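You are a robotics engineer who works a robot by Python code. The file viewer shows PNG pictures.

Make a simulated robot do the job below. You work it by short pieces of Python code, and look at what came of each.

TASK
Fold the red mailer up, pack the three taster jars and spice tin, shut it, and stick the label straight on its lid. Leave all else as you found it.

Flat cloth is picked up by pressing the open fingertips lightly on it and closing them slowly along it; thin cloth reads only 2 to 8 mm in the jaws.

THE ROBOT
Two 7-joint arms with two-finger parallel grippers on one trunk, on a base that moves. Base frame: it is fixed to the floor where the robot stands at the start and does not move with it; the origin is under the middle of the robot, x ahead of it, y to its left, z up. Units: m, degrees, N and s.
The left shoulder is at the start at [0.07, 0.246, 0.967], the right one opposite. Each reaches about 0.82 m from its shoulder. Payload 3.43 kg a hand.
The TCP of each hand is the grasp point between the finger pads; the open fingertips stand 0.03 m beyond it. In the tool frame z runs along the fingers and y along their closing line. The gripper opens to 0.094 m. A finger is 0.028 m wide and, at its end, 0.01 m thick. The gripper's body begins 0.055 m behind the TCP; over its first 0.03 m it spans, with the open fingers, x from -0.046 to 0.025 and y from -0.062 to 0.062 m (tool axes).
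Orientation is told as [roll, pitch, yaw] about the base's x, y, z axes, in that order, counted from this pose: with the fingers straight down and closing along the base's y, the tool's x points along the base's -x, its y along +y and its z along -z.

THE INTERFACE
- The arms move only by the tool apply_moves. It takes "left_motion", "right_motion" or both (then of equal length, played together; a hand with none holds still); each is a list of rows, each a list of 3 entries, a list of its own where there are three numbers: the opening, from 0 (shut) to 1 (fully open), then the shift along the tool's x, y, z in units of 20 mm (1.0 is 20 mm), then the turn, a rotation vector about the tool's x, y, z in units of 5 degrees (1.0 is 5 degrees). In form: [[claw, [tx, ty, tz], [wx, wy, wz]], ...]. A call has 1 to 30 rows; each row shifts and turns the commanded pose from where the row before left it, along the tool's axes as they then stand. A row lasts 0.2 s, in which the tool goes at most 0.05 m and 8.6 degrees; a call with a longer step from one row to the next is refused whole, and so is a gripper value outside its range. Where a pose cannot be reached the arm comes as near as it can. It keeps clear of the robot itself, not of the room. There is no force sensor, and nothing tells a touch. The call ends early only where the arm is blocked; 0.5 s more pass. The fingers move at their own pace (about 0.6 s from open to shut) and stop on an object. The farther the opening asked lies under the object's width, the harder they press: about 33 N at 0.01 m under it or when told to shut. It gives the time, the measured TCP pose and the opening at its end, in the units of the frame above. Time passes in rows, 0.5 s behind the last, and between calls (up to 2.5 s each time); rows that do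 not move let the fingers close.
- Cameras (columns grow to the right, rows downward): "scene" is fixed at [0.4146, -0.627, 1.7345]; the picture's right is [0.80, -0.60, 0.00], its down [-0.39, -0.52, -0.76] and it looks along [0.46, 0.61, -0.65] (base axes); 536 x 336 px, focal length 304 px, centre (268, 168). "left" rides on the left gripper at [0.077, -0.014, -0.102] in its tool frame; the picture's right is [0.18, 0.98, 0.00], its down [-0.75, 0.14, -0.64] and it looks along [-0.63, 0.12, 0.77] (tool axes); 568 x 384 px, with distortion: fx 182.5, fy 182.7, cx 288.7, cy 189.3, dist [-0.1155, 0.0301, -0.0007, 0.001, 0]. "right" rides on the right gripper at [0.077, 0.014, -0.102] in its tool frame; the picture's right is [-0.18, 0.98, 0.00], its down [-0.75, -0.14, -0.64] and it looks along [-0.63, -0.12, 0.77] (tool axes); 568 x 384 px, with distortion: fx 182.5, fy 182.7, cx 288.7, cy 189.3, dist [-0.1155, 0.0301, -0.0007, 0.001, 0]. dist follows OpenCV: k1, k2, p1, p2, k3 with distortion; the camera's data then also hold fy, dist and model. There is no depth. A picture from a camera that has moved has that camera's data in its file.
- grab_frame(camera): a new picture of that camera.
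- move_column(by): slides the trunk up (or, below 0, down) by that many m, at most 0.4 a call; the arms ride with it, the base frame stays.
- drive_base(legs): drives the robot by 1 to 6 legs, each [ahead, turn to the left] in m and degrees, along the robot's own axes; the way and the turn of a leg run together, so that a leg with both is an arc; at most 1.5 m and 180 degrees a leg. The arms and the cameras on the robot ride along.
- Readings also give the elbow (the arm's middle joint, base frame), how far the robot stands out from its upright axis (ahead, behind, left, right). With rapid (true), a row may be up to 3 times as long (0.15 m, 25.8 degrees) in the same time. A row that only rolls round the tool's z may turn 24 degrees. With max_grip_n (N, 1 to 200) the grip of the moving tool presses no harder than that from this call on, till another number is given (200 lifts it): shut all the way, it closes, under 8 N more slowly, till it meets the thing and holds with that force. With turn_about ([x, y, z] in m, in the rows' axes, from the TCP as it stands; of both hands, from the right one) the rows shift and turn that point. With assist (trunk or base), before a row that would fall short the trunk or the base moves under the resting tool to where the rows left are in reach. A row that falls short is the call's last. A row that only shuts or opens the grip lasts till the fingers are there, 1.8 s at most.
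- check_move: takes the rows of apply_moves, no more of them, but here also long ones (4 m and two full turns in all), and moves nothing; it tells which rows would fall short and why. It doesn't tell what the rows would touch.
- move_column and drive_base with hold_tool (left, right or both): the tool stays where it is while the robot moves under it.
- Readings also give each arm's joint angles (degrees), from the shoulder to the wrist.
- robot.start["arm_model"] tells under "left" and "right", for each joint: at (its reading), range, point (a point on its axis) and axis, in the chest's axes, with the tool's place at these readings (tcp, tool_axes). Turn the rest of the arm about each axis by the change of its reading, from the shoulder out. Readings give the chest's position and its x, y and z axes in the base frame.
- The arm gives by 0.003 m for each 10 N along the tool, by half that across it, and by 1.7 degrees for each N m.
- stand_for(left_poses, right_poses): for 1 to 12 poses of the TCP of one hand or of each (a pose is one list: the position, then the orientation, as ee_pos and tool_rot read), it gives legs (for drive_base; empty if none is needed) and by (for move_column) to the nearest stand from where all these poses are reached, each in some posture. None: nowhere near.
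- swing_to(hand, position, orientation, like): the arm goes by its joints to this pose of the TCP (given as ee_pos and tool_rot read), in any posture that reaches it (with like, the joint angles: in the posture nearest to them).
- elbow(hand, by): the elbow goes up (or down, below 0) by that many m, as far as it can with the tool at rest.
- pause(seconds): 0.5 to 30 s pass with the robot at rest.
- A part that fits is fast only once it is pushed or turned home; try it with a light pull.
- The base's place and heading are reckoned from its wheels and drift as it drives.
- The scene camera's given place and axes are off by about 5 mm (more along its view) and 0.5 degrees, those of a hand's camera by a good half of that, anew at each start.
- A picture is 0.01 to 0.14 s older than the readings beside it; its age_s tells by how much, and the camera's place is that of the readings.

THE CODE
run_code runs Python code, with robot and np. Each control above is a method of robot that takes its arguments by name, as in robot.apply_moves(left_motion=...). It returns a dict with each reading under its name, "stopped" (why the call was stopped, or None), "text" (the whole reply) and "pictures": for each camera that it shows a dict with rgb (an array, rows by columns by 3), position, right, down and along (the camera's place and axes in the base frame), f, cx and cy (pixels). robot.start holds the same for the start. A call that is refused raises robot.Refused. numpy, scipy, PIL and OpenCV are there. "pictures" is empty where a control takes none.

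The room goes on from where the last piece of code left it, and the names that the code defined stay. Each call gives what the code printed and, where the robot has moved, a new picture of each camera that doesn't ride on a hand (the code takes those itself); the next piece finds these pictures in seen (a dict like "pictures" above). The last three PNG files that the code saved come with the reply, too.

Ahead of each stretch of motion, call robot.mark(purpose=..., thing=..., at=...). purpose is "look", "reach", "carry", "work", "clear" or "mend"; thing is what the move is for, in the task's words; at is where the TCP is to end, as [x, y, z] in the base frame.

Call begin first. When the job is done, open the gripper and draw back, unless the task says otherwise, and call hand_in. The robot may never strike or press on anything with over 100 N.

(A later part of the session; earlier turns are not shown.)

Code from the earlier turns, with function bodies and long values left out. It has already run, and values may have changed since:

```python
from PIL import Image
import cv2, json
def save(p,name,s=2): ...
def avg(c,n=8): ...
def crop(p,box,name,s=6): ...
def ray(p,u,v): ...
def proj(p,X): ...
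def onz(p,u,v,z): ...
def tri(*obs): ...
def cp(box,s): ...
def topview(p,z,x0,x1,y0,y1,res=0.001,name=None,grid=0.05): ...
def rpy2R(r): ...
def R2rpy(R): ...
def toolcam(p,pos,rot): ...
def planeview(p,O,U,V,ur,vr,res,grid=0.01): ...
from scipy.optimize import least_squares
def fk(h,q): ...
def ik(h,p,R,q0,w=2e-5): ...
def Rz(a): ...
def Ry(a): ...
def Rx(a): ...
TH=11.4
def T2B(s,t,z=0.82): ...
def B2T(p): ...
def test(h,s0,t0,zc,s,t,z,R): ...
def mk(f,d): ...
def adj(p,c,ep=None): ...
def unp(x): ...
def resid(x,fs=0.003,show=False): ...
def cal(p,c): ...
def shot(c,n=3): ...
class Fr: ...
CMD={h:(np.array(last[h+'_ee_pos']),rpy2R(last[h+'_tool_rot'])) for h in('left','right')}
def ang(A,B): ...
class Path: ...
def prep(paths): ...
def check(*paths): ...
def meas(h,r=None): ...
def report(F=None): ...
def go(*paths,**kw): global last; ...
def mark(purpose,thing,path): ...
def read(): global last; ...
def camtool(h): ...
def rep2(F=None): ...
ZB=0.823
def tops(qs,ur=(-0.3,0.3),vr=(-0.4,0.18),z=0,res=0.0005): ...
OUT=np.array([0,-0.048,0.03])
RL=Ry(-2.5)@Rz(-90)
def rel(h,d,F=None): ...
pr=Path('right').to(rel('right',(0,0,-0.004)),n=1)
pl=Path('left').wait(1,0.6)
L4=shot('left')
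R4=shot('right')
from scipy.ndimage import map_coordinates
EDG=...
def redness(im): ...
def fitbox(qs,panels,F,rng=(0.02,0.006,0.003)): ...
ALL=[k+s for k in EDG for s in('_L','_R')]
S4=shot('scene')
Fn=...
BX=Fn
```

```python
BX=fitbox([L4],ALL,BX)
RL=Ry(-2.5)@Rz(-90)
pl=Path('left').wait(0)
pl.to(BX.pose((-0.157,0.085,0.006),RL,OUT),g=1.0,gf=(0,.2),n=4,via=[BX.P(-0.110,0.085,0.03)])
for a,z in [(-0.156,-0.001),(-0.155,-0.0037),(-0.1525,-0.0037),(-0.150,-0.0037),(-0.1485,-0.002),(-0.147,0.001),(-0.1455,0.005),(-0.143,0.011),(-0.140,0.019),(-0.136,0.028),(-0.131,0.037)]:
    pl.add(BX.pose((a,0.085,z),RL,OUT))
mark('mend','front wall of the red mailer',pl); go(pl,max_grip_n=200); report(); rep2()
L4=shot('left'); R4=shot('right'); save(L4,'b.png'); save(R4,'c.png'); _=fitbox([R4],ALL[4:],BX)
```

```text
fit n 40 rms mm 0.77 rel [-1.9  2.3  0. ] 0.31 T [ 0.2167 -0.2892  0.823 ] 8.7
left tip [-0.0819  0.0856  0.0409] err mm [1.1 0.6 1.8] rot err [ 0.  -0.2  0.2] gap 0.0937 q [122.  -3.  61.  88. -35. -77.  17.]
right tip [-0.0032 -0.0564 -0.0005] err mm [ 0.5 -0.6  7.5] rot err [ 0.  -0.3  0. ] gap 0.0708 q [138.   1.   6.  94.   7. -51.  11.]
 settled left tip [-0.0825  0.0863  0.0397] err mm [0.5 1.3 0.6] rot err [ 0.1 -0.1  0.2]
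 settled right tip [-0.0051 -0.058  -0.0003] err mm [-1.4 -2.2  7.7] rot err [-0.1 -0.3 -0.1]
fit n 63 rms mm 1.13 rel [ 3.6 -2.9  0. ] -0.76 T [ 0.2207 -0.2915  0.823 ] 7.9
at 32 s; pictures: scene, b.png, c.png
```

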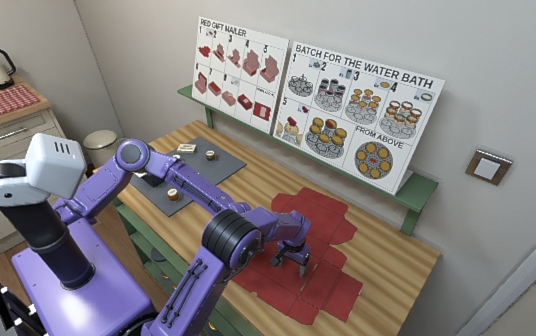

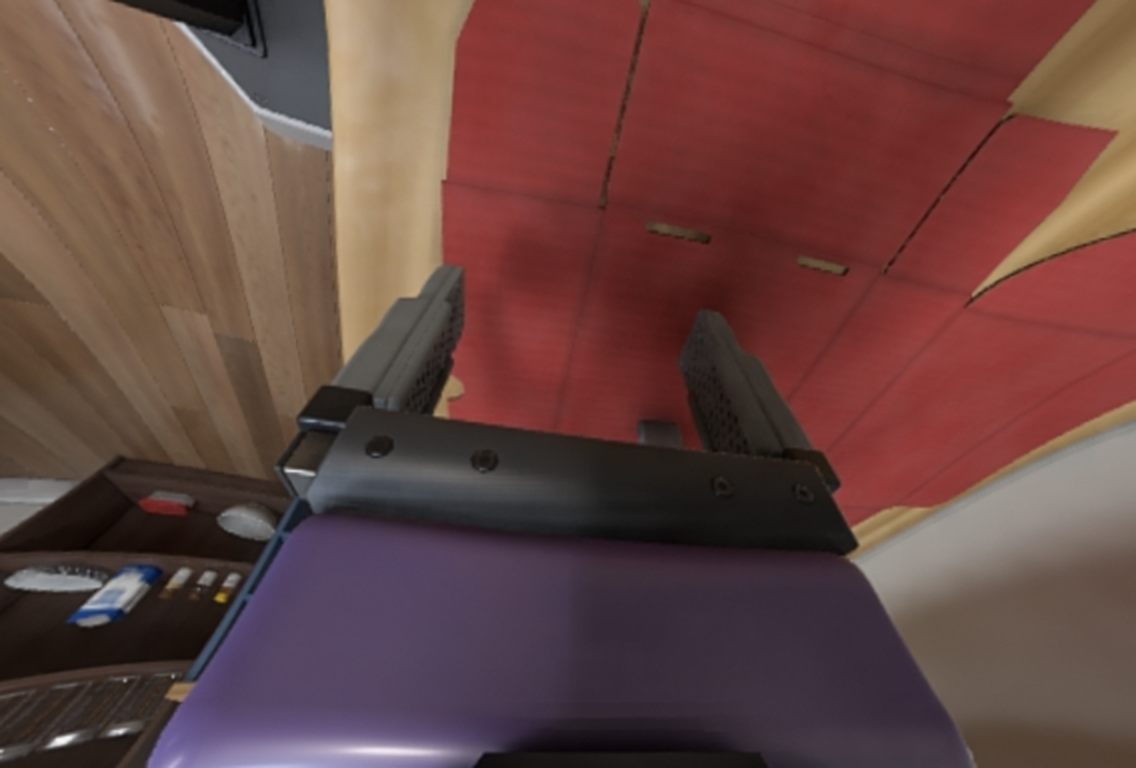

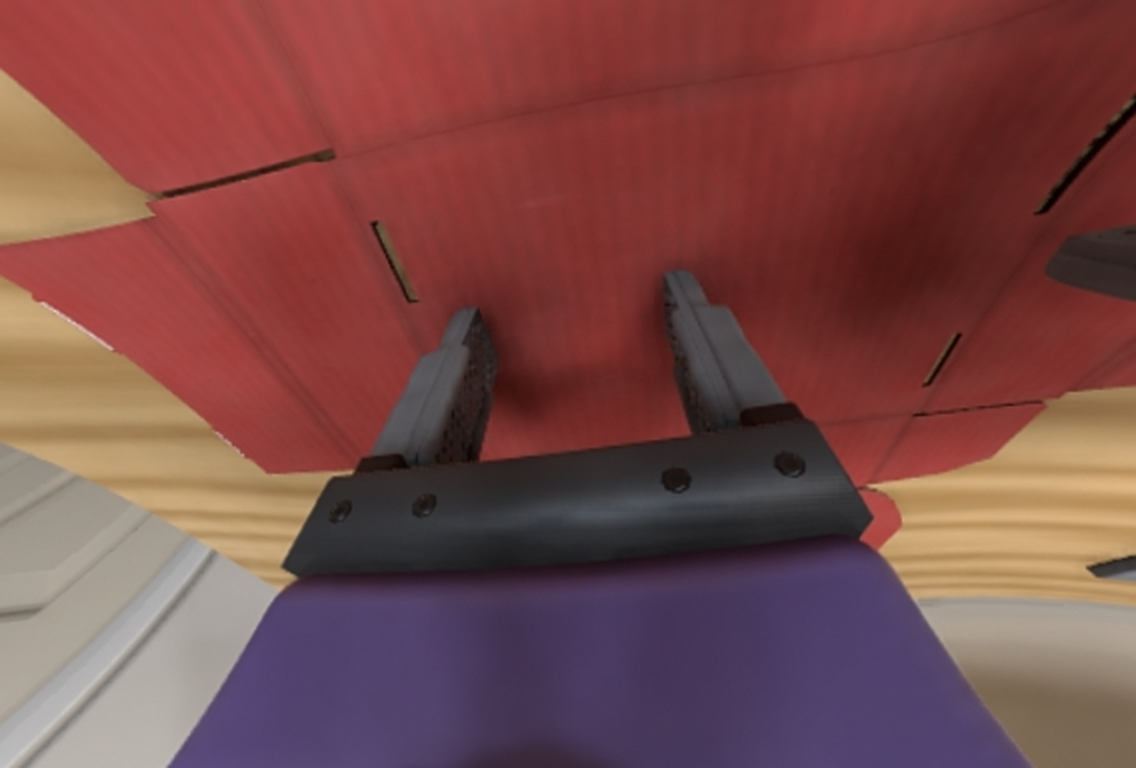

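```python
BX=fitbox([L4,R4],ALL,BX)
CMD['right']=(CMD['right'][0]+BX.R@np.array([-0.0005,-0.0015,0]),CMD['right'][1])
BT=Fr(T2B(0.124,-0.17,ZB),TH+0.4)
PLk=(0.096,0.235); PRk=(0.097,-0.2115)
pl=Path('left').to(BX.pose((*PLk,0.008)),g=0,gf=(0,.05),via=[BX.P(0.0,0.2,0.06),BX.P(*PLk,0.04)],rf=(0,.9))
pr=Path('right').to(BX.pose((*PRk,0.008)),g=0,gf=(0.25,.3),via=[BX.P(0,-0.056,0.04),BX.P(*PRk,0.04)],n=len(pl))
import copy
tl,tr=copy.deepcopy(pl),copy.deepcopy(pr)
tl.to(BT.pose((*PLk,-0.003)),n=8); tr.to(BT.pose((*PRk,-0.003)),n=8); check(tl,tr)
mark('reach','red mailer',pl); go(pl,pr); report(); rep2()
L4=shot('left'); R4=shot('right'); tops((L4,R4),vr=(-0.25,0.1)); _=fitbox([L4],ALL,BX); _=fitbox([R4],ALL,BX)
```

```text
fit n 79 rms mm 1.45 rel [ 2.4 -1.9  0. ] -0.37 T [ 0.2194 -0.2907  0.823 ] 8.3
check 26 rows: every row is in reach
left tip [0.0966 0.2359 0.0105] err mm [0.6 0.9 2.5] rot err [ 0.  -0.   0.1] gap 0.0004 q [120.   5.  36.  70. -18. -73.  65.]
right tip [ 0.0972 -0.2112  0.009 ] err mm [0.2 0.3 1. ] rot err [0.  0.  0.2] gap 0.0 q [112.  13.   4.  43.  14. -82.   7.]
 settled left tip [0.0956 0.2365 0.0105] err mm [-0.4  1.5  2.5] rot err [-0.  -0.1  0.1]
 settled right tip [ 0.0953 -0.2112  0.0091] err mm [-1.7  0.3  1.1] rot err [0.1 0.2 0.1]
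fit n 38 rms mm 0.66 rel [0.4 0.4 0. ] 0.47 T [ 0.2197 -0.2903  0.823 ] 8.8
fit n 37 rms mm 0.8 rel [-0.5  2.7  0. ] 0.06 T [ 0.2185 -0.2882  0.823 ] 8.4
at 36 s; pictures: scene, a.png, b.png
```

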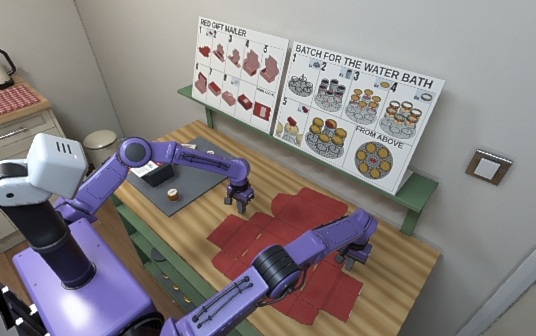

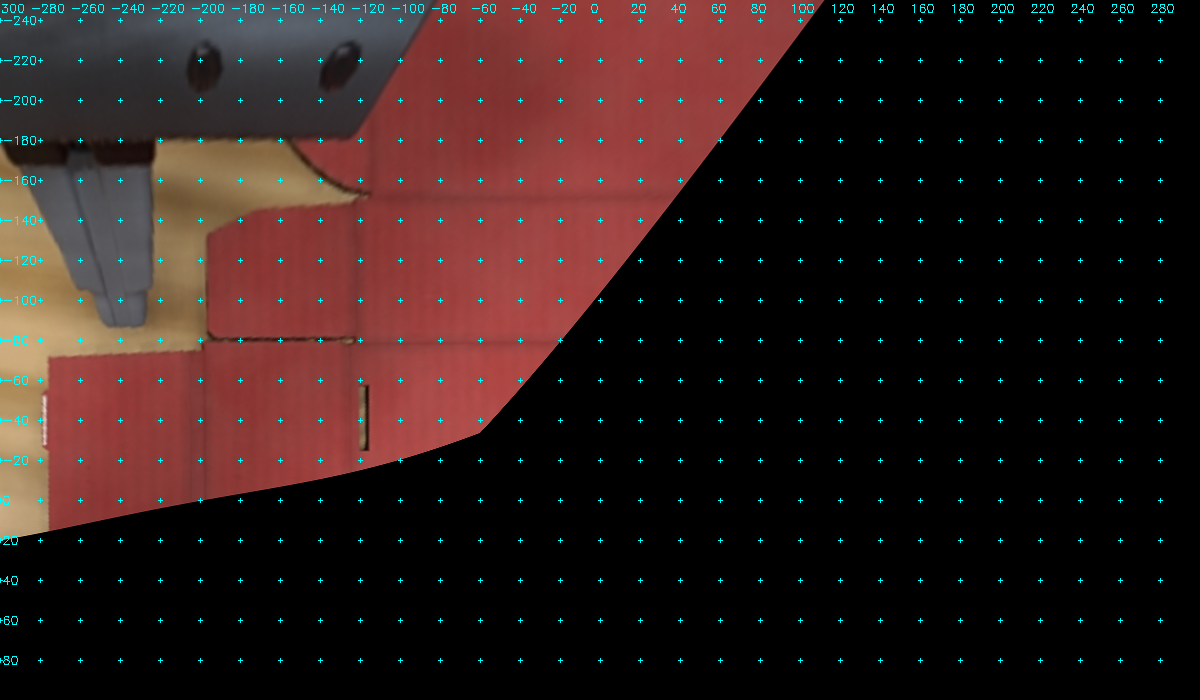

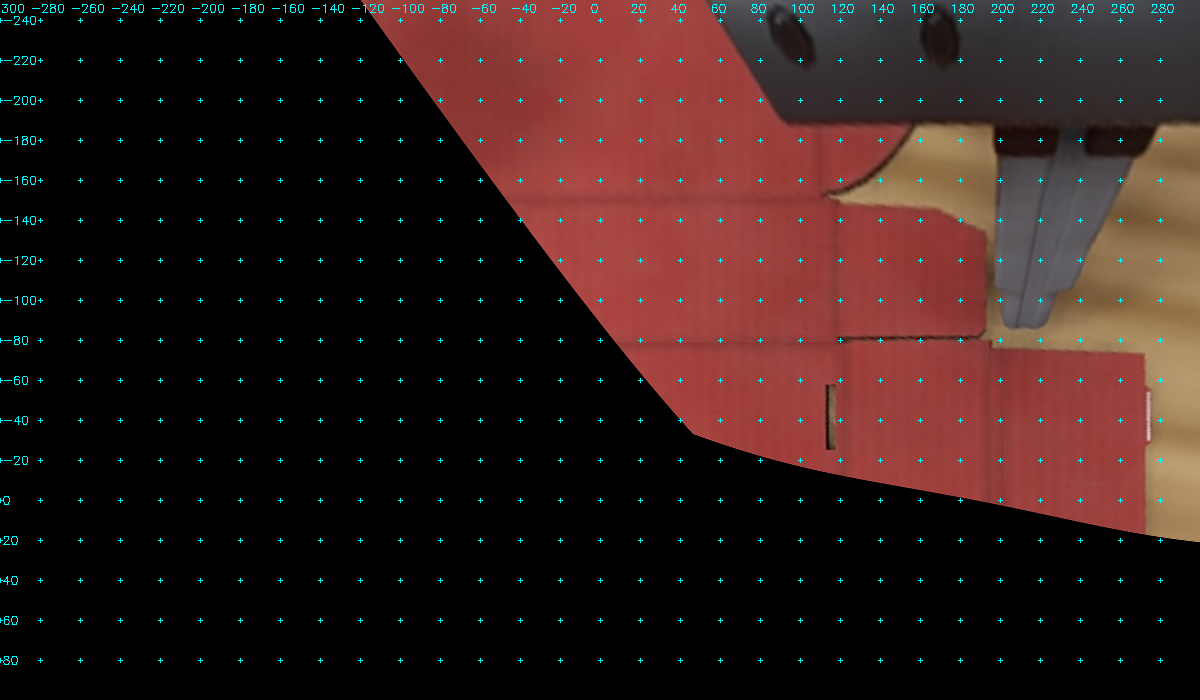

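```python
pl=Path('left').to(BX.pose((0.094,0.235,-0.0063)),n=2)
pr=Path('right').to(BX.pose((0.095,-0.210,-0.005)),n=2)
pl.to(BT.pose((0.0885,0.235,-0.0052)),n=10); pr.to(BT.pose((0.0915,-0.206,-0.0045)),n=10)
mark('carry','red mailer',pl); go(pl,pr); BX=BT; report(); rep2()
L4=shot('left'); R4=shot('right'); S4=shot('scene'); _=fitbox([L4],ALL,BX); _=fitbox([R4],ALL,BX); _=fitbox([S4],ALL,BX);tops((L4,R4),vr=(-0.25,0.1))
```

```text
left tip [ 0.0885  0.2336 -0.0036] err mm [ 0.  -1.4  1.6] rot err [ 0.  -0.1  0.1] gap 0.0004 q [131.  24.  29.  98. -32. -62.  56.]
right tip [ 0.0907 -0.2051 -0.002 ] err mm [-0.8  0.9  2.5] rot err [0.1 0.  0.1] gap 0.0 q [139.   2.   2.  96.   9. -50.  15.]
 settled left tip [ 0.0876  0.2333 -0.0031] err mm [-0.9 -1.7  2.1] rot err [ 0.1 -0.1  0.1]
 settled right tip [ 0.0901 -0.2061 -0.0027] err mm [-1.4 -0.1  1.8] rot err [0.1 0.  0.1]
fit n 37 rms mm 0.58 rel [-1.  -2.1  0. ] 0.19 T [ 0.123  -0.1721  0.823 ] 0.6
fit n 30 rms mm 0.37 rel [0.3 0.7 0. ] -0.1 T [ 0.1243 -0.1693  0.823 ] 0.3
fit n 54 rms mm 1.21 rel [-2.2 -0.2  0. ] 0.02 T [ 0.1218 -0.1702  0.823 ] 0.4
at 39 s; pictures: scene, a.png, b.png
```

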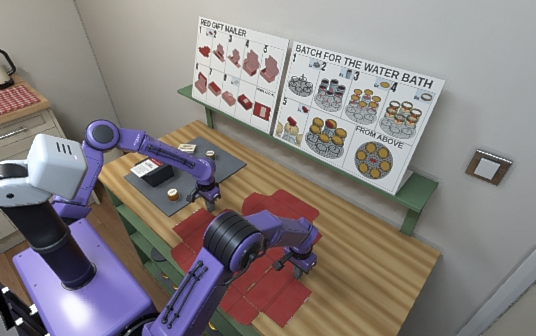

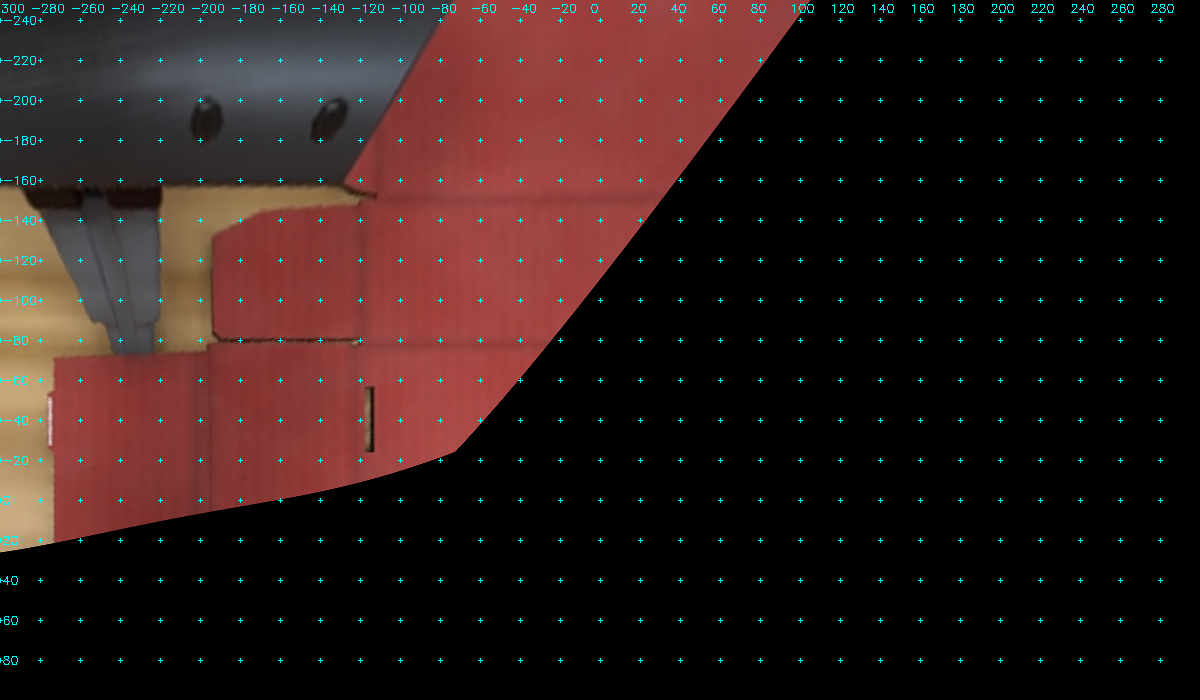

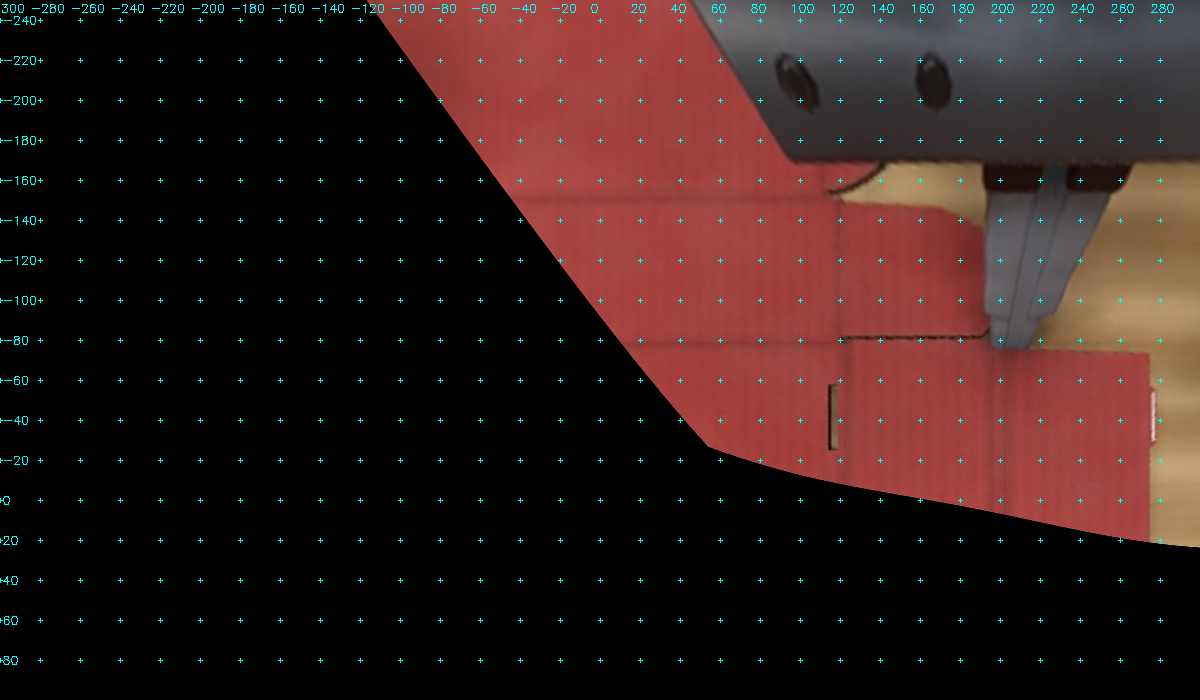

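```python
BX=fitbox([L4,R4],ALL,BX)
def RLt(t): return Ry(-t)@Rz(-90)
PAD=np.array([0,-0.048,0.005])
pr=Path('right').to(BX.pose((0.012,-0.055,0.012)),g=0.75,gf=(0.2,.25),via=[BX.P(0.095,-0.208,0.04),BX.P(0.012,-0.055,0.04)],n=8).to(BX.pose((0.012,-0.055,-0.0055)),n=2)
pre=BX.pose((-0.158,0.085,-0.004),RLt(35),PAD); pre2=(pre[0]-pre[1][:,2]*0.045,pre[1])
pl=Path('left').to(pre2,g=1,gf=(0.2,.25),via=[BX.P(0.09,0.235,0.08),BX.P(-0.12,0.12,0.10)],rf=(0.05,1),w=8).to(pre,n=3)
def fw_arc(pl,ths,b=0.085):
    for th in ths:
        t=np.radians(th)
        if th<=55:
            pl.add(BX.pose((-0.0795-0.0725*np.cos(t)-0.002*np.sin(t),b,0.0725*np.sin(t)-0.002*np.cos(t)),RLt(35),PAD))
        else:
            r_=0.0475
            pl.add(BX.pose((-0.0795-r_*np.cos(t)-0.002*np.sin(t),b,r_*np.sin(t)-0.002*np.cos(t)),RLt(max(0,90-th)),OUT))
    return pl
tl,tr=copy.deepcopy(pl),copy.deepcopy(pr); fw_arc(tl,[20,40,55,70,90,115]); check(tl,tr)
```

```text
fit n 65 rms mm 1.14 rel [-0.9 -1.2  0. ] 0.18 T [ 0.1231 -0.1712  0.823 ] 0.6
check 25 rows: left hand would fall short: row 13, 14, 15, 16, 17, 18, 19 (row 13: joint 4 at its end (1 is at the shoulder); short by 0.018 m and 6.0 degrees; another posture of the arm reaches the last pose; with assist the robot looks for a place from which the rows are in reach)
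at 39 s; pictures: scene
```

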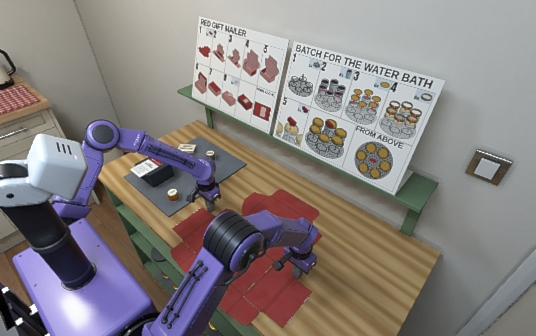

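```python
TL=24; PAD=np.array([0,-0.048,-0.003]); bL=0.075
def fw_arc(pl,ths,b=0.075):
    for th in ths:
        t=np.radians(th)
        if th<=90-TL:
            pl.add(BX.pose((-0.0795-0.0725*np.cos(t)-0.002*np.sin(t),b,0.0725*np.sin(t)-0.002*np.cos(t)),RLt(TL),PAD))
        else:
            r_=0.0395+0.008*min(1,(th-66)/24)
            pl.add(BX.pose((-0.0795-r_*np.cos(t)-0.002*np.sin(t),b,r_*np.sin(t)-0.002*np.cos(t)),RLt(max(0,90-th)),OUT))
    return pl
pre=BX.pose((-0.158,bL,-0.004),RLt(TL),PAD); pre2=BX.pose((-0.160,bL,0.012),RLt(10),OUT)
pl=Path('left').to(pre2,g=1,gf=(0.2,.25),via=[BX.P(0.09,0.235,0.08),BX.P(-0.10,0.09,0.10)],rf=(0.05,1),w=8).to(pre,n=4)
tl,tr=copy.deepcopy(pl),copy.deepcopy(pr); fw_arc(tl,[20,40,55,70,90,115]); check(tl,tr)
```

```text
check 25 rows: every row is in reach
at 39 s; pictures: scene
```

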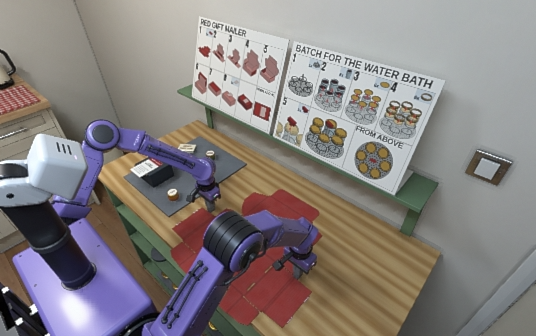

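```python
pre2=BX.pose((-0.165,bL,0.012),RLt(10),OUT)
pl=Path('left').to(pre2,g=1,gf=(0.2,.25),via=[BX.P(0.09,0.235,0.08),BX.P(-0.10,0.09,0.10)],rf=(0.05,1),w=8).to(pre,n=4)
mark('reach','front wall of the red mailer',pl); go(pl,pr); report()
pl=fw_arc(Path('left'),[3,12,24,36,48])
mark('work','front wall of the red mailer',pl); go(pl); report()
L4=shot('left'); R4=shot('right'); save(L4,'b.png'); save(R4,'c.png')
```

```text
left tip [-0.1005  0.0734 -0.0127] err mm [ 0.2 -1.6  1.9] rot err [-0.2 -0.1  0. ] gap 0.0938 q [143.   1.  51. 138. -83. -51.  54.]
right tip [ 0.0111 -0.0542  0.0002] err mm [-0.9  0.8  5.7] rot err [-0.  -0.1 -0.1] gap 0.0704 q [149. -12.  18. 109.  11. -43.  32.]
left tip [-0.0721  0.0771  0.0404] err mm [ 0.2  2.1 -1.5] rot err [ 0.1 -0.  -0.3] gap 0.0944 q [147.  10.  53. 135. -70. -55.  37.]
right tip [ 0.0134 -0.0537  0.0004] err mm [1.4 1.3 5.9] rot err [ 0.2 -0.3 -0.3] gap 0.0704 q [148. -12.  18. 109.  11. -43.  32.]
at 46 s; pictures: scene, b.png, c.png
```

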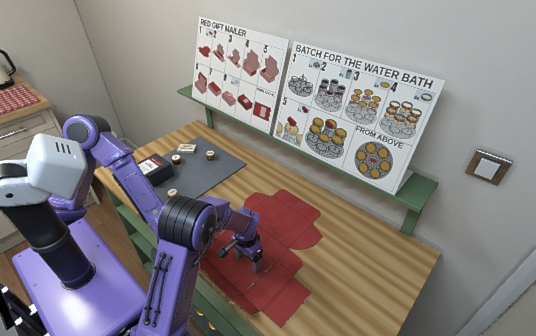

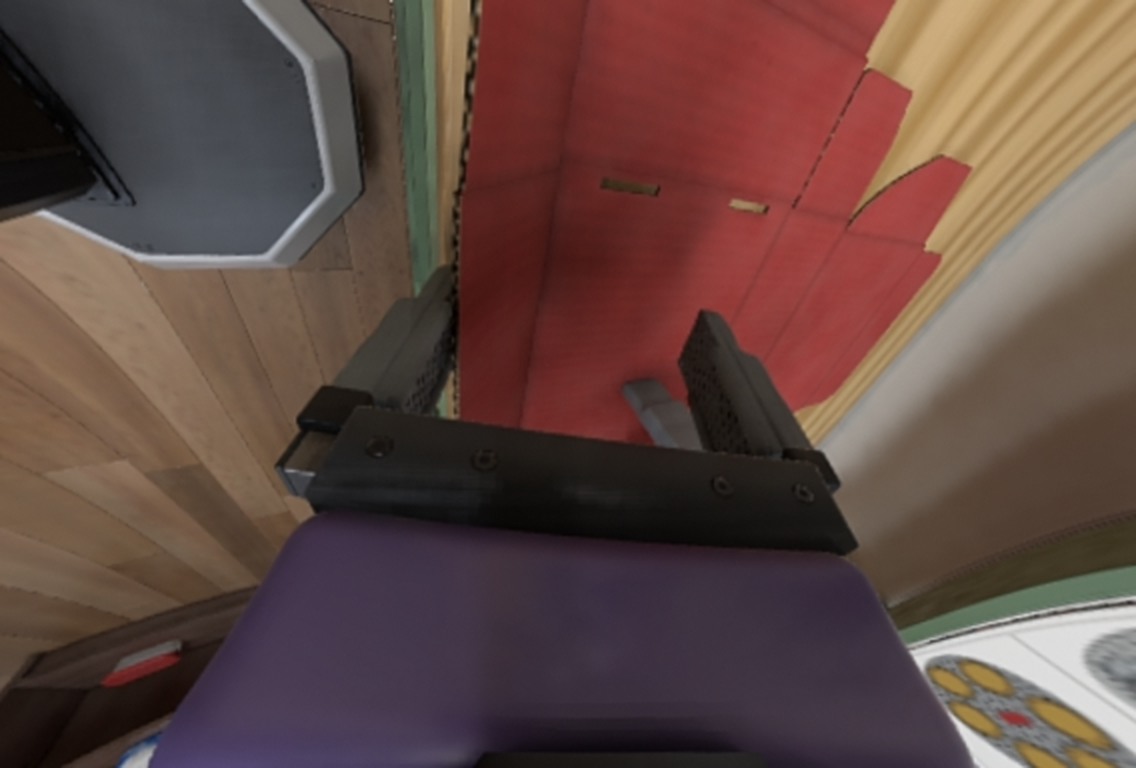

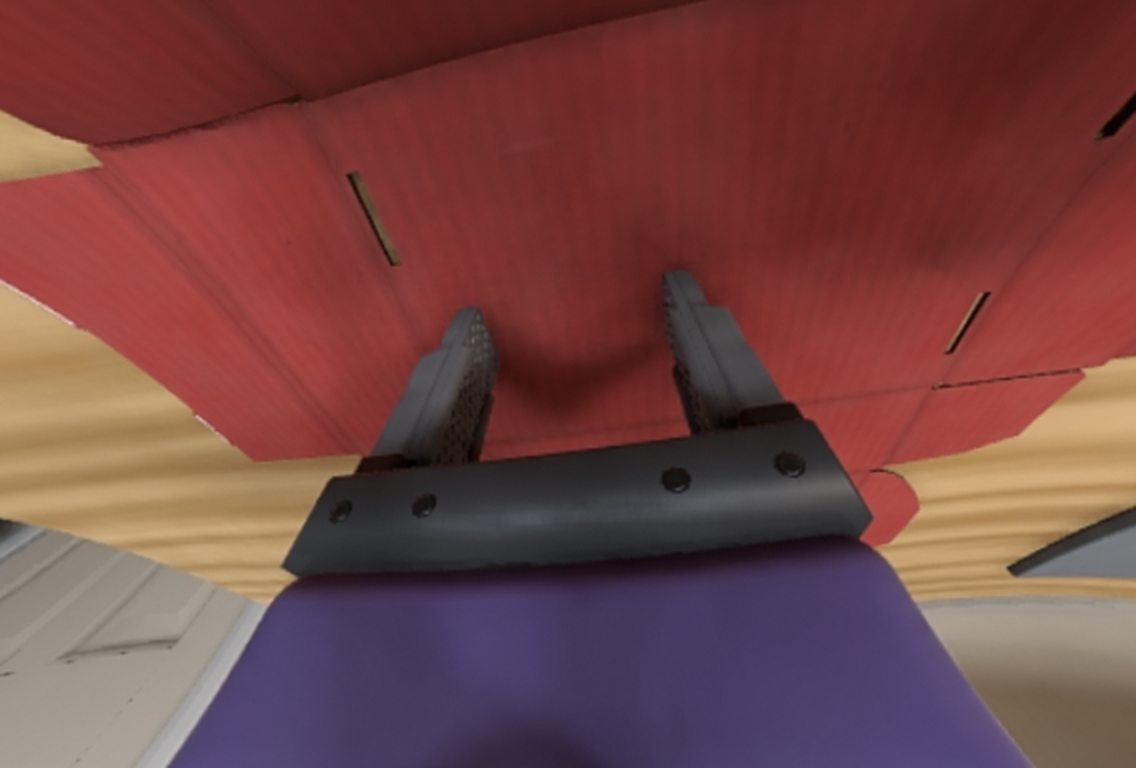

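```python
pl=fw_arc(Path('left'),[58,66,74,82,90,100,109,116,116])
pl.to(BX.pose((-0.0795,bL,0.041),RLt(0)),n=4)
mark('work','front wall of the red mailer',pl); go(pl); report()
L4=shot('left'); R4=shot('right'); S4=shot('scene')
# articulated outline model (mm, left half)
def panels(A):
    out={}
    def T(R,o): return lambda p:(np.array(p,float)-o)@R.T+o
    def comp(f,g): return lambda p:f(g(p))
    def P3(l): return np.array([[a,b,0] for a,b in l],float)
    fF=T(Ry(A.get('F',0)),np.array([-79.5,0,0])); fB=T(Ry(-A.get('B',0)),np.array([79.5,0,0]))
    fL=comp(fB,T(Ry(-A.get('L',0)),np.array([153,0,0]))); fT=comp(fL,T(Ry(-A.get('T',0)),np.array([308,0,0])))
    out['base']=P3([(-79.5,123),(79.5,123),(79.5,-123),(-79.5,-123)])
    out['F']=fF(P3([(-79.5,121),(-152,121),(-152,-121),(-79.5,-121)])); out['B']=fB(P3([(79.5,121),(153,121),(153,-121),(79.5,-121)]))
    out['L']=fL(P3([(153,113),(308,113),(308,-113),(153,-113)])); out['T']=fT(P3([(308,108),(362,106),(373,95),(373,-95),(362,-106),(308,-108)]))
    for sd,sg in(('L',1),('R',-1)):
        h=lambda k,b:T(Rx(sg*A.get(k+sd,0)),np.array([0,sg*b,0])); Q=lambda l:P3([(a,sg*b) for a,b in l])
        out['FE'+sd]=fF(h('FE',121)(Q([(-82.5,121),(-82.5,196),(-134,196),(-147,170),(-150,121)])))
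        out['BE'+sd]=fB(h('BE',121)(Q([(82.5,121),(82.5,196),(134,196),(147,170),(150,121)])))
        out['D'+sd]=fL(h('D',113)(Q([(153,113),(165,138),(190,161),(225,177),(279,177),(300,113)])))
        fO=h('O',123); fS=comp(fO,h('S',197.5)); fI=comp(fS,h('I',205))
        out['O'+sd]=fO(Q([(-80,123),(-80,197.5),(80,197.5),(80,123)])); out['I'+sd]=fI(Q([(-76,205),(-72.8,275.3),(72.8,275.3),(76,205)]))
    return {k:v/1000 for k,v in out.items()}
def overlay(q,A,name,s=2,box=None,only=None,F=None):
    F=F or BX; im=Image.fromarray(q['rgb']); box=box or (0,0,im.width,im.height); im=im.crop(box); im=np.array(im.resize((im.width*s,im.height*s),Image.BICUBIC))
    for k,v in panels(A).items():
        if only and k not in only: continue
        v=np.vstack([v,v[:1]]); pts=np.vstack([np.linspace(a,b,max(2,int(np.linalg.norm(a-b)/0.005))) for a,b in zip(v[:-1],v[1:])])
        X=F.o+pts@F.R.T; d=X-q['position']; ok=(d@q['along'])/np.linalg.norm(d,axis=1)>0.4
        for u,w in (proj(q,X[ok])+.5-box[:2])*s: cv2.circle(im,(int(u),int(w)),1,(0,255,255),-1)
    Image.fromarray(im).save(name)
BX=fitbox([L4,R4],[k for k in ALL if k[0]!='F'],BX,(0.006,0.003))
A={'F':90}; overlay(L4,A,'a.png'); overlay(S4,A,'b.png',6,(160,180,340,336))
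```

```text
left tip [-0.0787  0.0748  0.0429] err mm [ 0.8 -0.2  1.9] rot err [ 0.1 -0.2 -0.1] gap 0.0939 q [135.  18.  55. 122. -39. -67.   9.]
right tip [ 0.0133 -0.0537  0.0003] err mm [1.3 1.3 5.8] rot err [ 0.1 -0.3 -0.1] gap 0.0703 q [148. -12.  18. 109.  11. -43.  32.]
fit n 66 rms mm 1.39 rel [5.1 1.6 0. ] -2.36 T [ 0.1283 -0.1695  0.823 ] -1.8
at 49 s; pictures: scene, a.png, b.png
```

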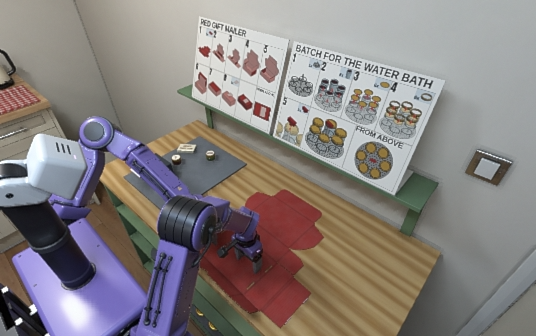

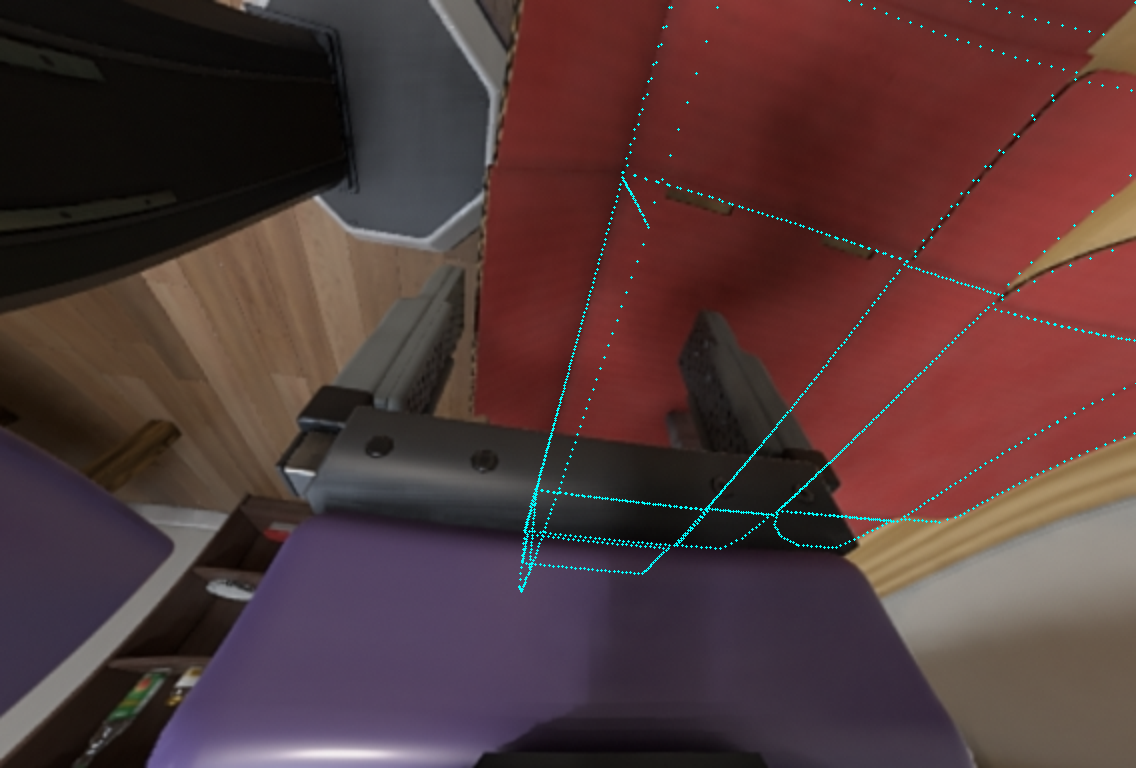

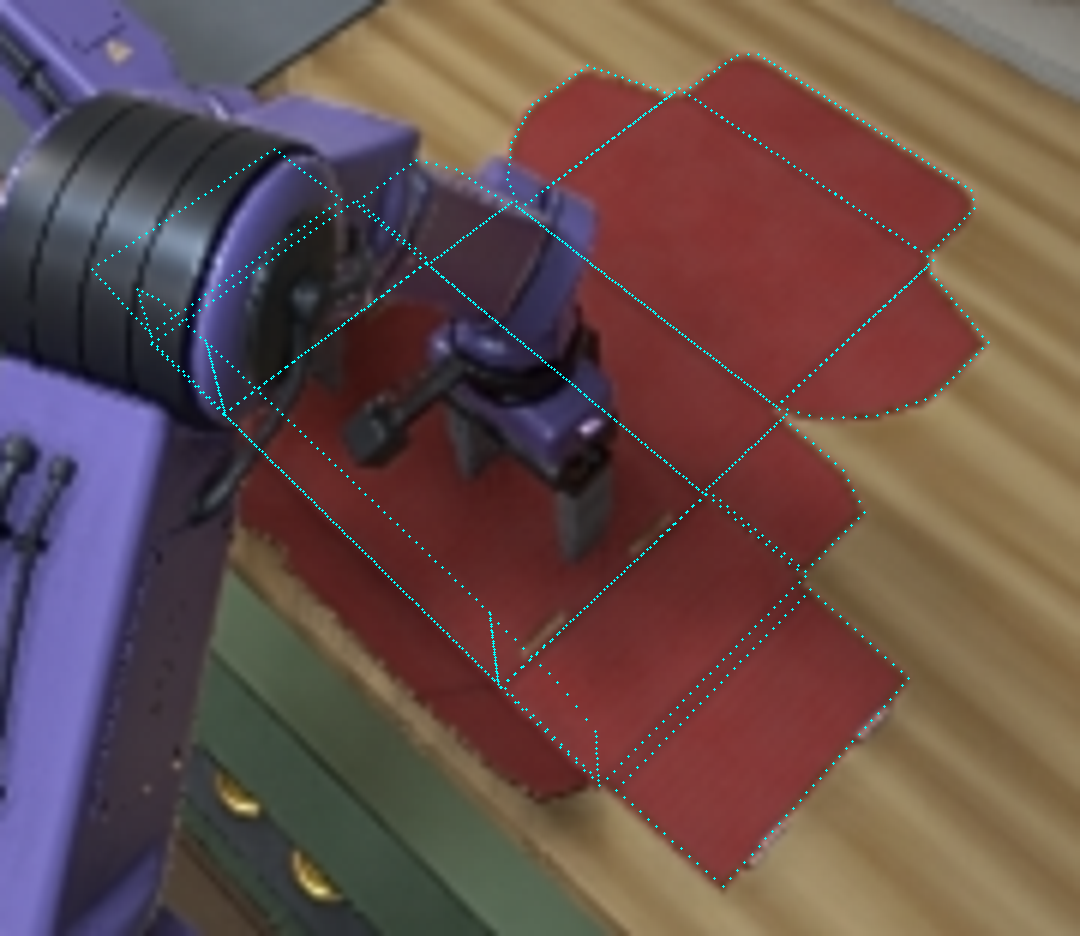

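```python
def angle_on(q,u,v,hinge_a=-0.0795,L=0.0725):
    o,d=ray(q,u,v); o=BX.inv(o); d=BX.R.T@d
    O=np.array([o[0]-hinge_a,o[2]]); Dd=np.array([d[0],d[2]]); a=Dd@Dd;b=2*O@Dd;c=O@O-L*L; ds=b*b-4*a*c
    if ds<0: return None
    return [(round(float(np.degrees(np.arctan2((O+t*Dd)[1],-(O+t*Dd)[0]))),1),(o+t*d).round(3)) for t in((-b-ds**.5)/2/a,(-b+ds**.5)/2/a)]
print(angle_on(L4,496/2,168/2),angle_on(L4,479/2,330/2))
print(angle_on(S4,160+415/6,180+693/6))
overlay(L4,{'F':30},'a.png',only=['F','FEL']); overlay(S4,{'F':30},'b.png',6,(160,180,340,336),only=['F','FER']); save(R4,'c.png')
```

```text
[(51.2, array([-0.125,  0.123,  0.056])), (-33.0, array([-0.14 ,  0.105, -0.04 ]))] [(50.3, array([-0.126,  0.065,  0.056])), (-31.5, array([-0.141,  0.001, -0.038]))]
[(48.3, array([-0.128, -0.12 ,  0.054])), (-78.6, array([-0.094, -0.063, -0.071]))]
at 49 s; pictures: a.png, b.png, c.png
```

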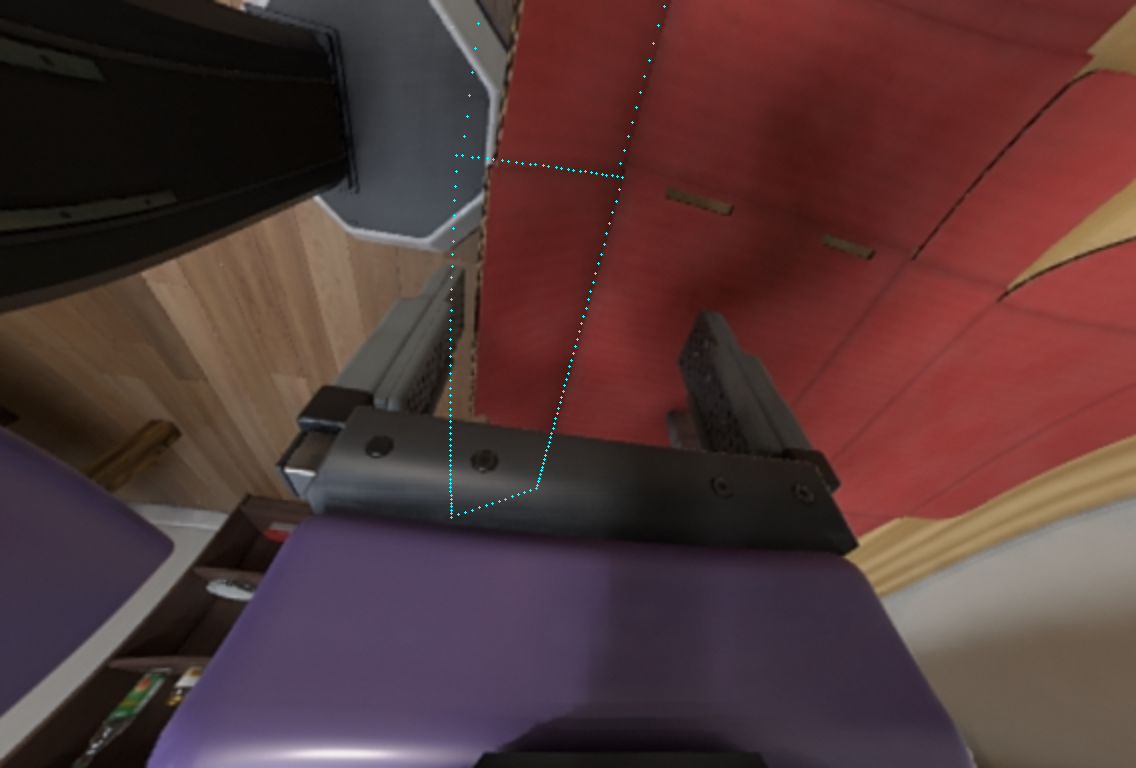

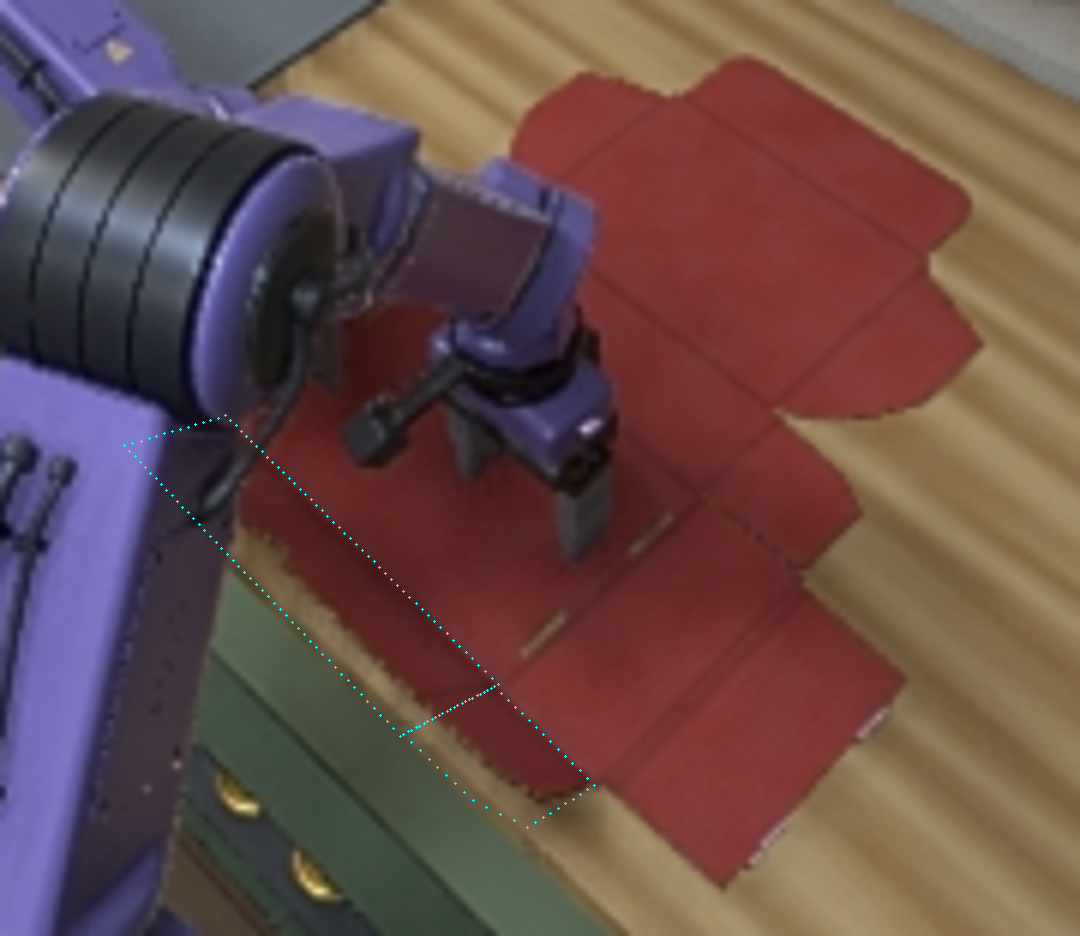

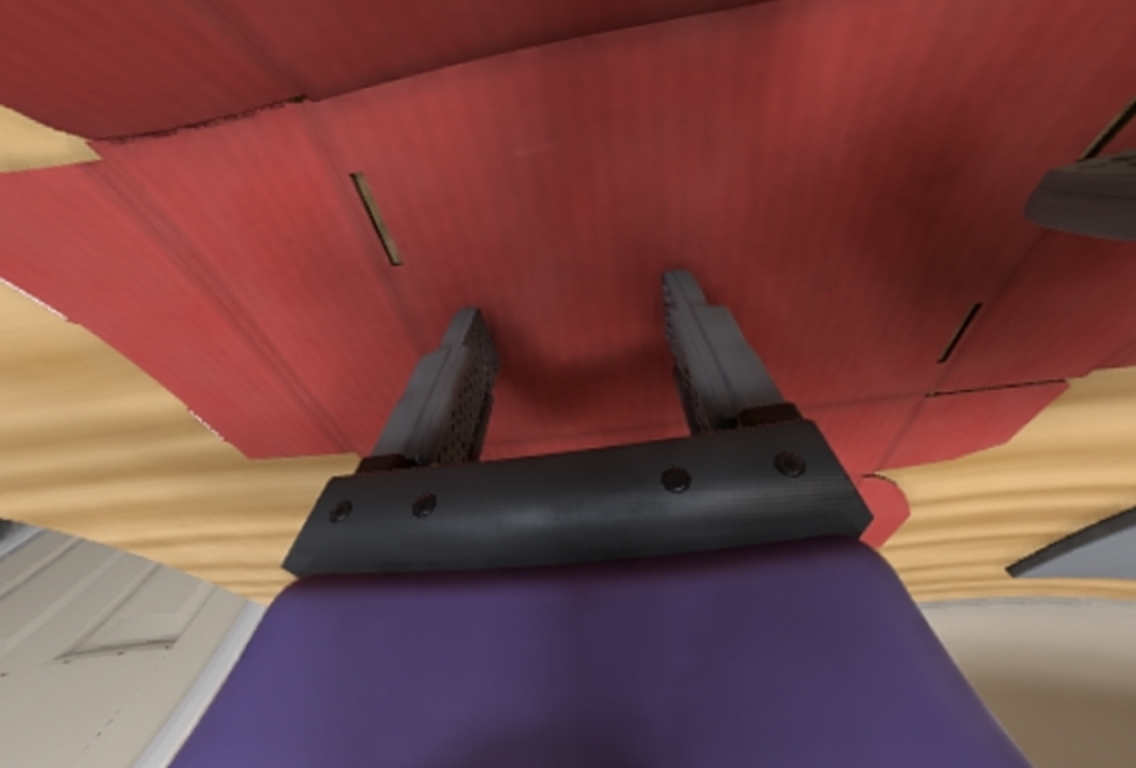

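```python
pr=Path('right').to(rel('right',(0,0,-0.003)),n=1)
def fw_push(pl,ths,b,r_=0.058,lean=10):
    for th in ths:
        t=np.radians(th); k=np.clip((th-50)/50,0,1); rr=r_ if th>=90 else r_
        if th<90: pl.add(BX.pose((-0.0795-0.0725*np.cos(t)-0.002,b[0]+(b[1]-b[0])*k,min(0.0725*np.sin(t)-0.014,r_)),Rx(-lean*k)@RLt(0),OUT))
        else: pl.add(BX.pose((-0.0795-rr*np.cos(t)-0.002*np.sin(t),b[0]+(b[1]-b[0])*k,rr*np.sin(t)-0.002*np.cos(t)+0.014*np.sin(np.radians(lean*k))),Rx(-lean*k)@RLt(0),OUT))
    return pl
pl=fw_push(Path('left'),[55,70,85,100,114,127,139,148],(0.072,0.09)); pl.wait(3)
fw_push(pl,[135,115,95],(0.072,0.09))
pl.to(BX.pose((-0.0795,0.08,0.045),RLt(0)),n=3)
tl,tr=copy.deepcopy(pl),copy.deepcopy(pr); check(tl,tr)
mark('work','front wall of the red mailer',pl); go(pl,pr); report()
L4=shot('left'); R4=shot('right'); S4=shot('scene')
BX=fitbox([L4,R4],[k for k in ALL if k[0]!='F'],BX,(0.012,0.006,0.003))
A={'F':90}; overlay(L4,A,'a.png'); overlay(S4,A,'b.png',6,(160,180,340,336))
```

```text
check 17 rows: every row is in reach
left tip [-0.0792  0.0808  0.0468] err mm [0.3 0.8 1.8] rot err [-0.1 -0.3  0.2] gap 0.0939 q [134.  21.  55. 121. -40. -69.   6.]
right tip [ 0.0104 -0.0549  0.0003] err mm [1.3 1.4 8.8] rot err [ 0.  -0.4 -0.4] gap 0.0699 q [148. -12.  18. 109.  11. -43.  32.]
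fit n 98 rms mm 1.56 rel [0.1 0.8 0. ] -0.29 T [ 0.1283 -0.1687  0.823 ] -2.1
at 53 s; pictures: scene, a.png, b.png
```

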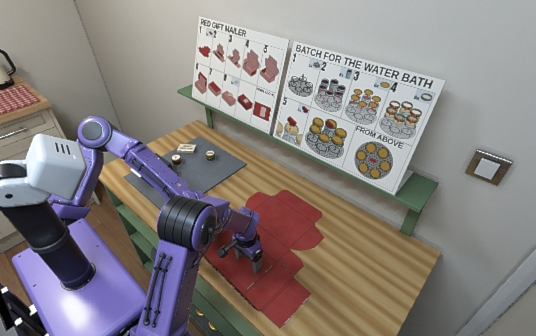

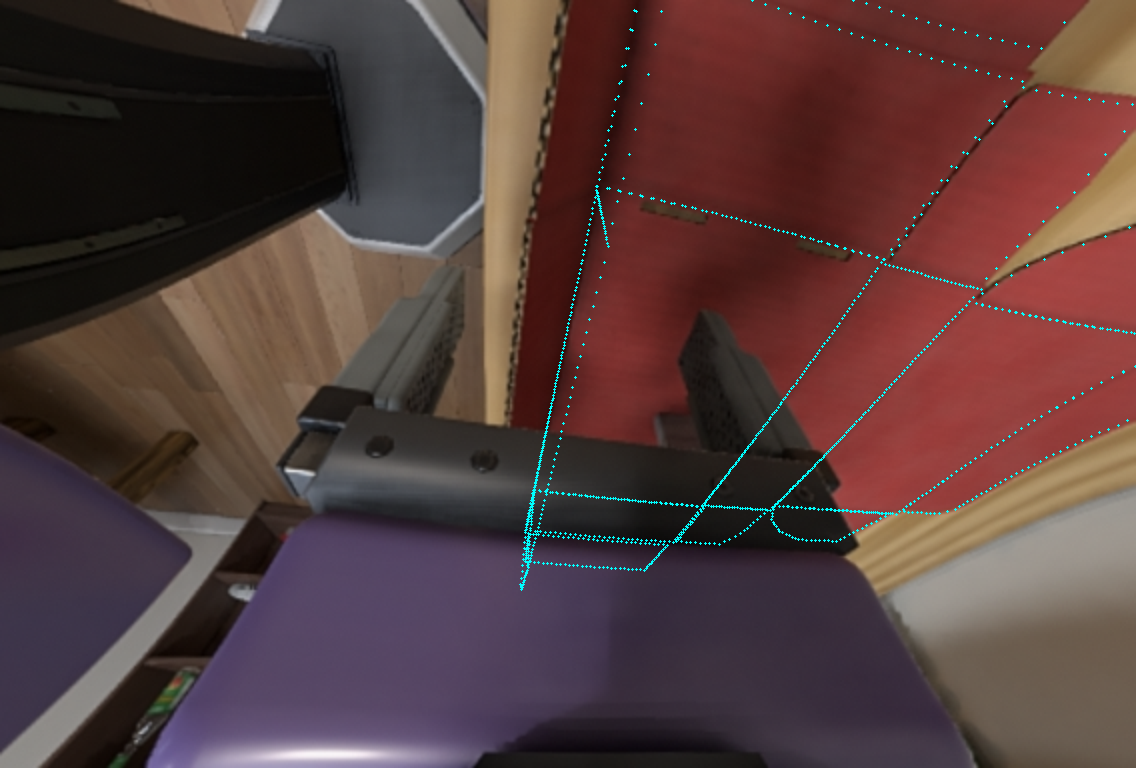

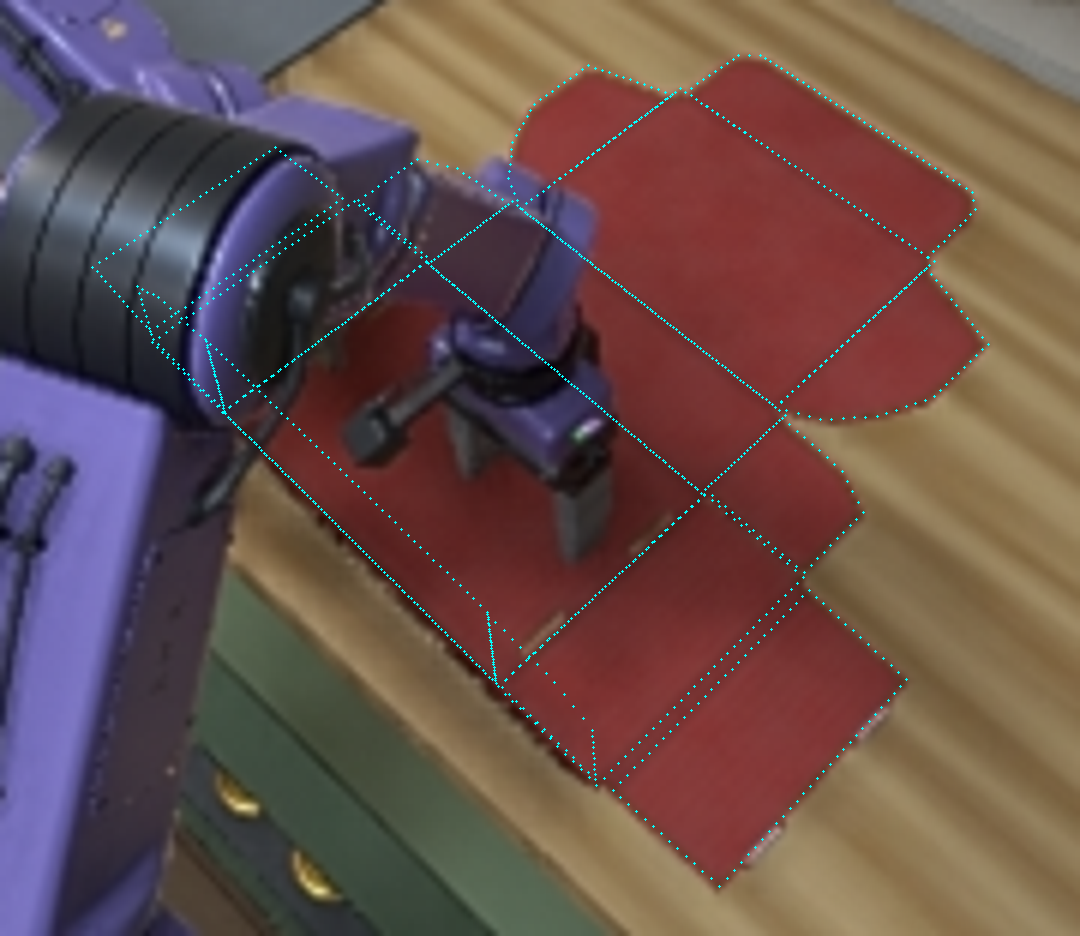

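```python
print(angle_on(L4,538/2,210/2),angle_on(L4,513/2,400/2))
overlay(L4,{'F':72},'a.png',only=['F','FEL'])
```

```text
[(72.6, array([-0.101,  0.126,  0.069])), (-67.5, array([-0.107,  0.089, -0.067]))] [(72.2, array([-0.102,  0.049,  0.069])), (-66.5, array([-0.108, -0.083, -0.066]))]
at 53 s; pictures: a.png
```

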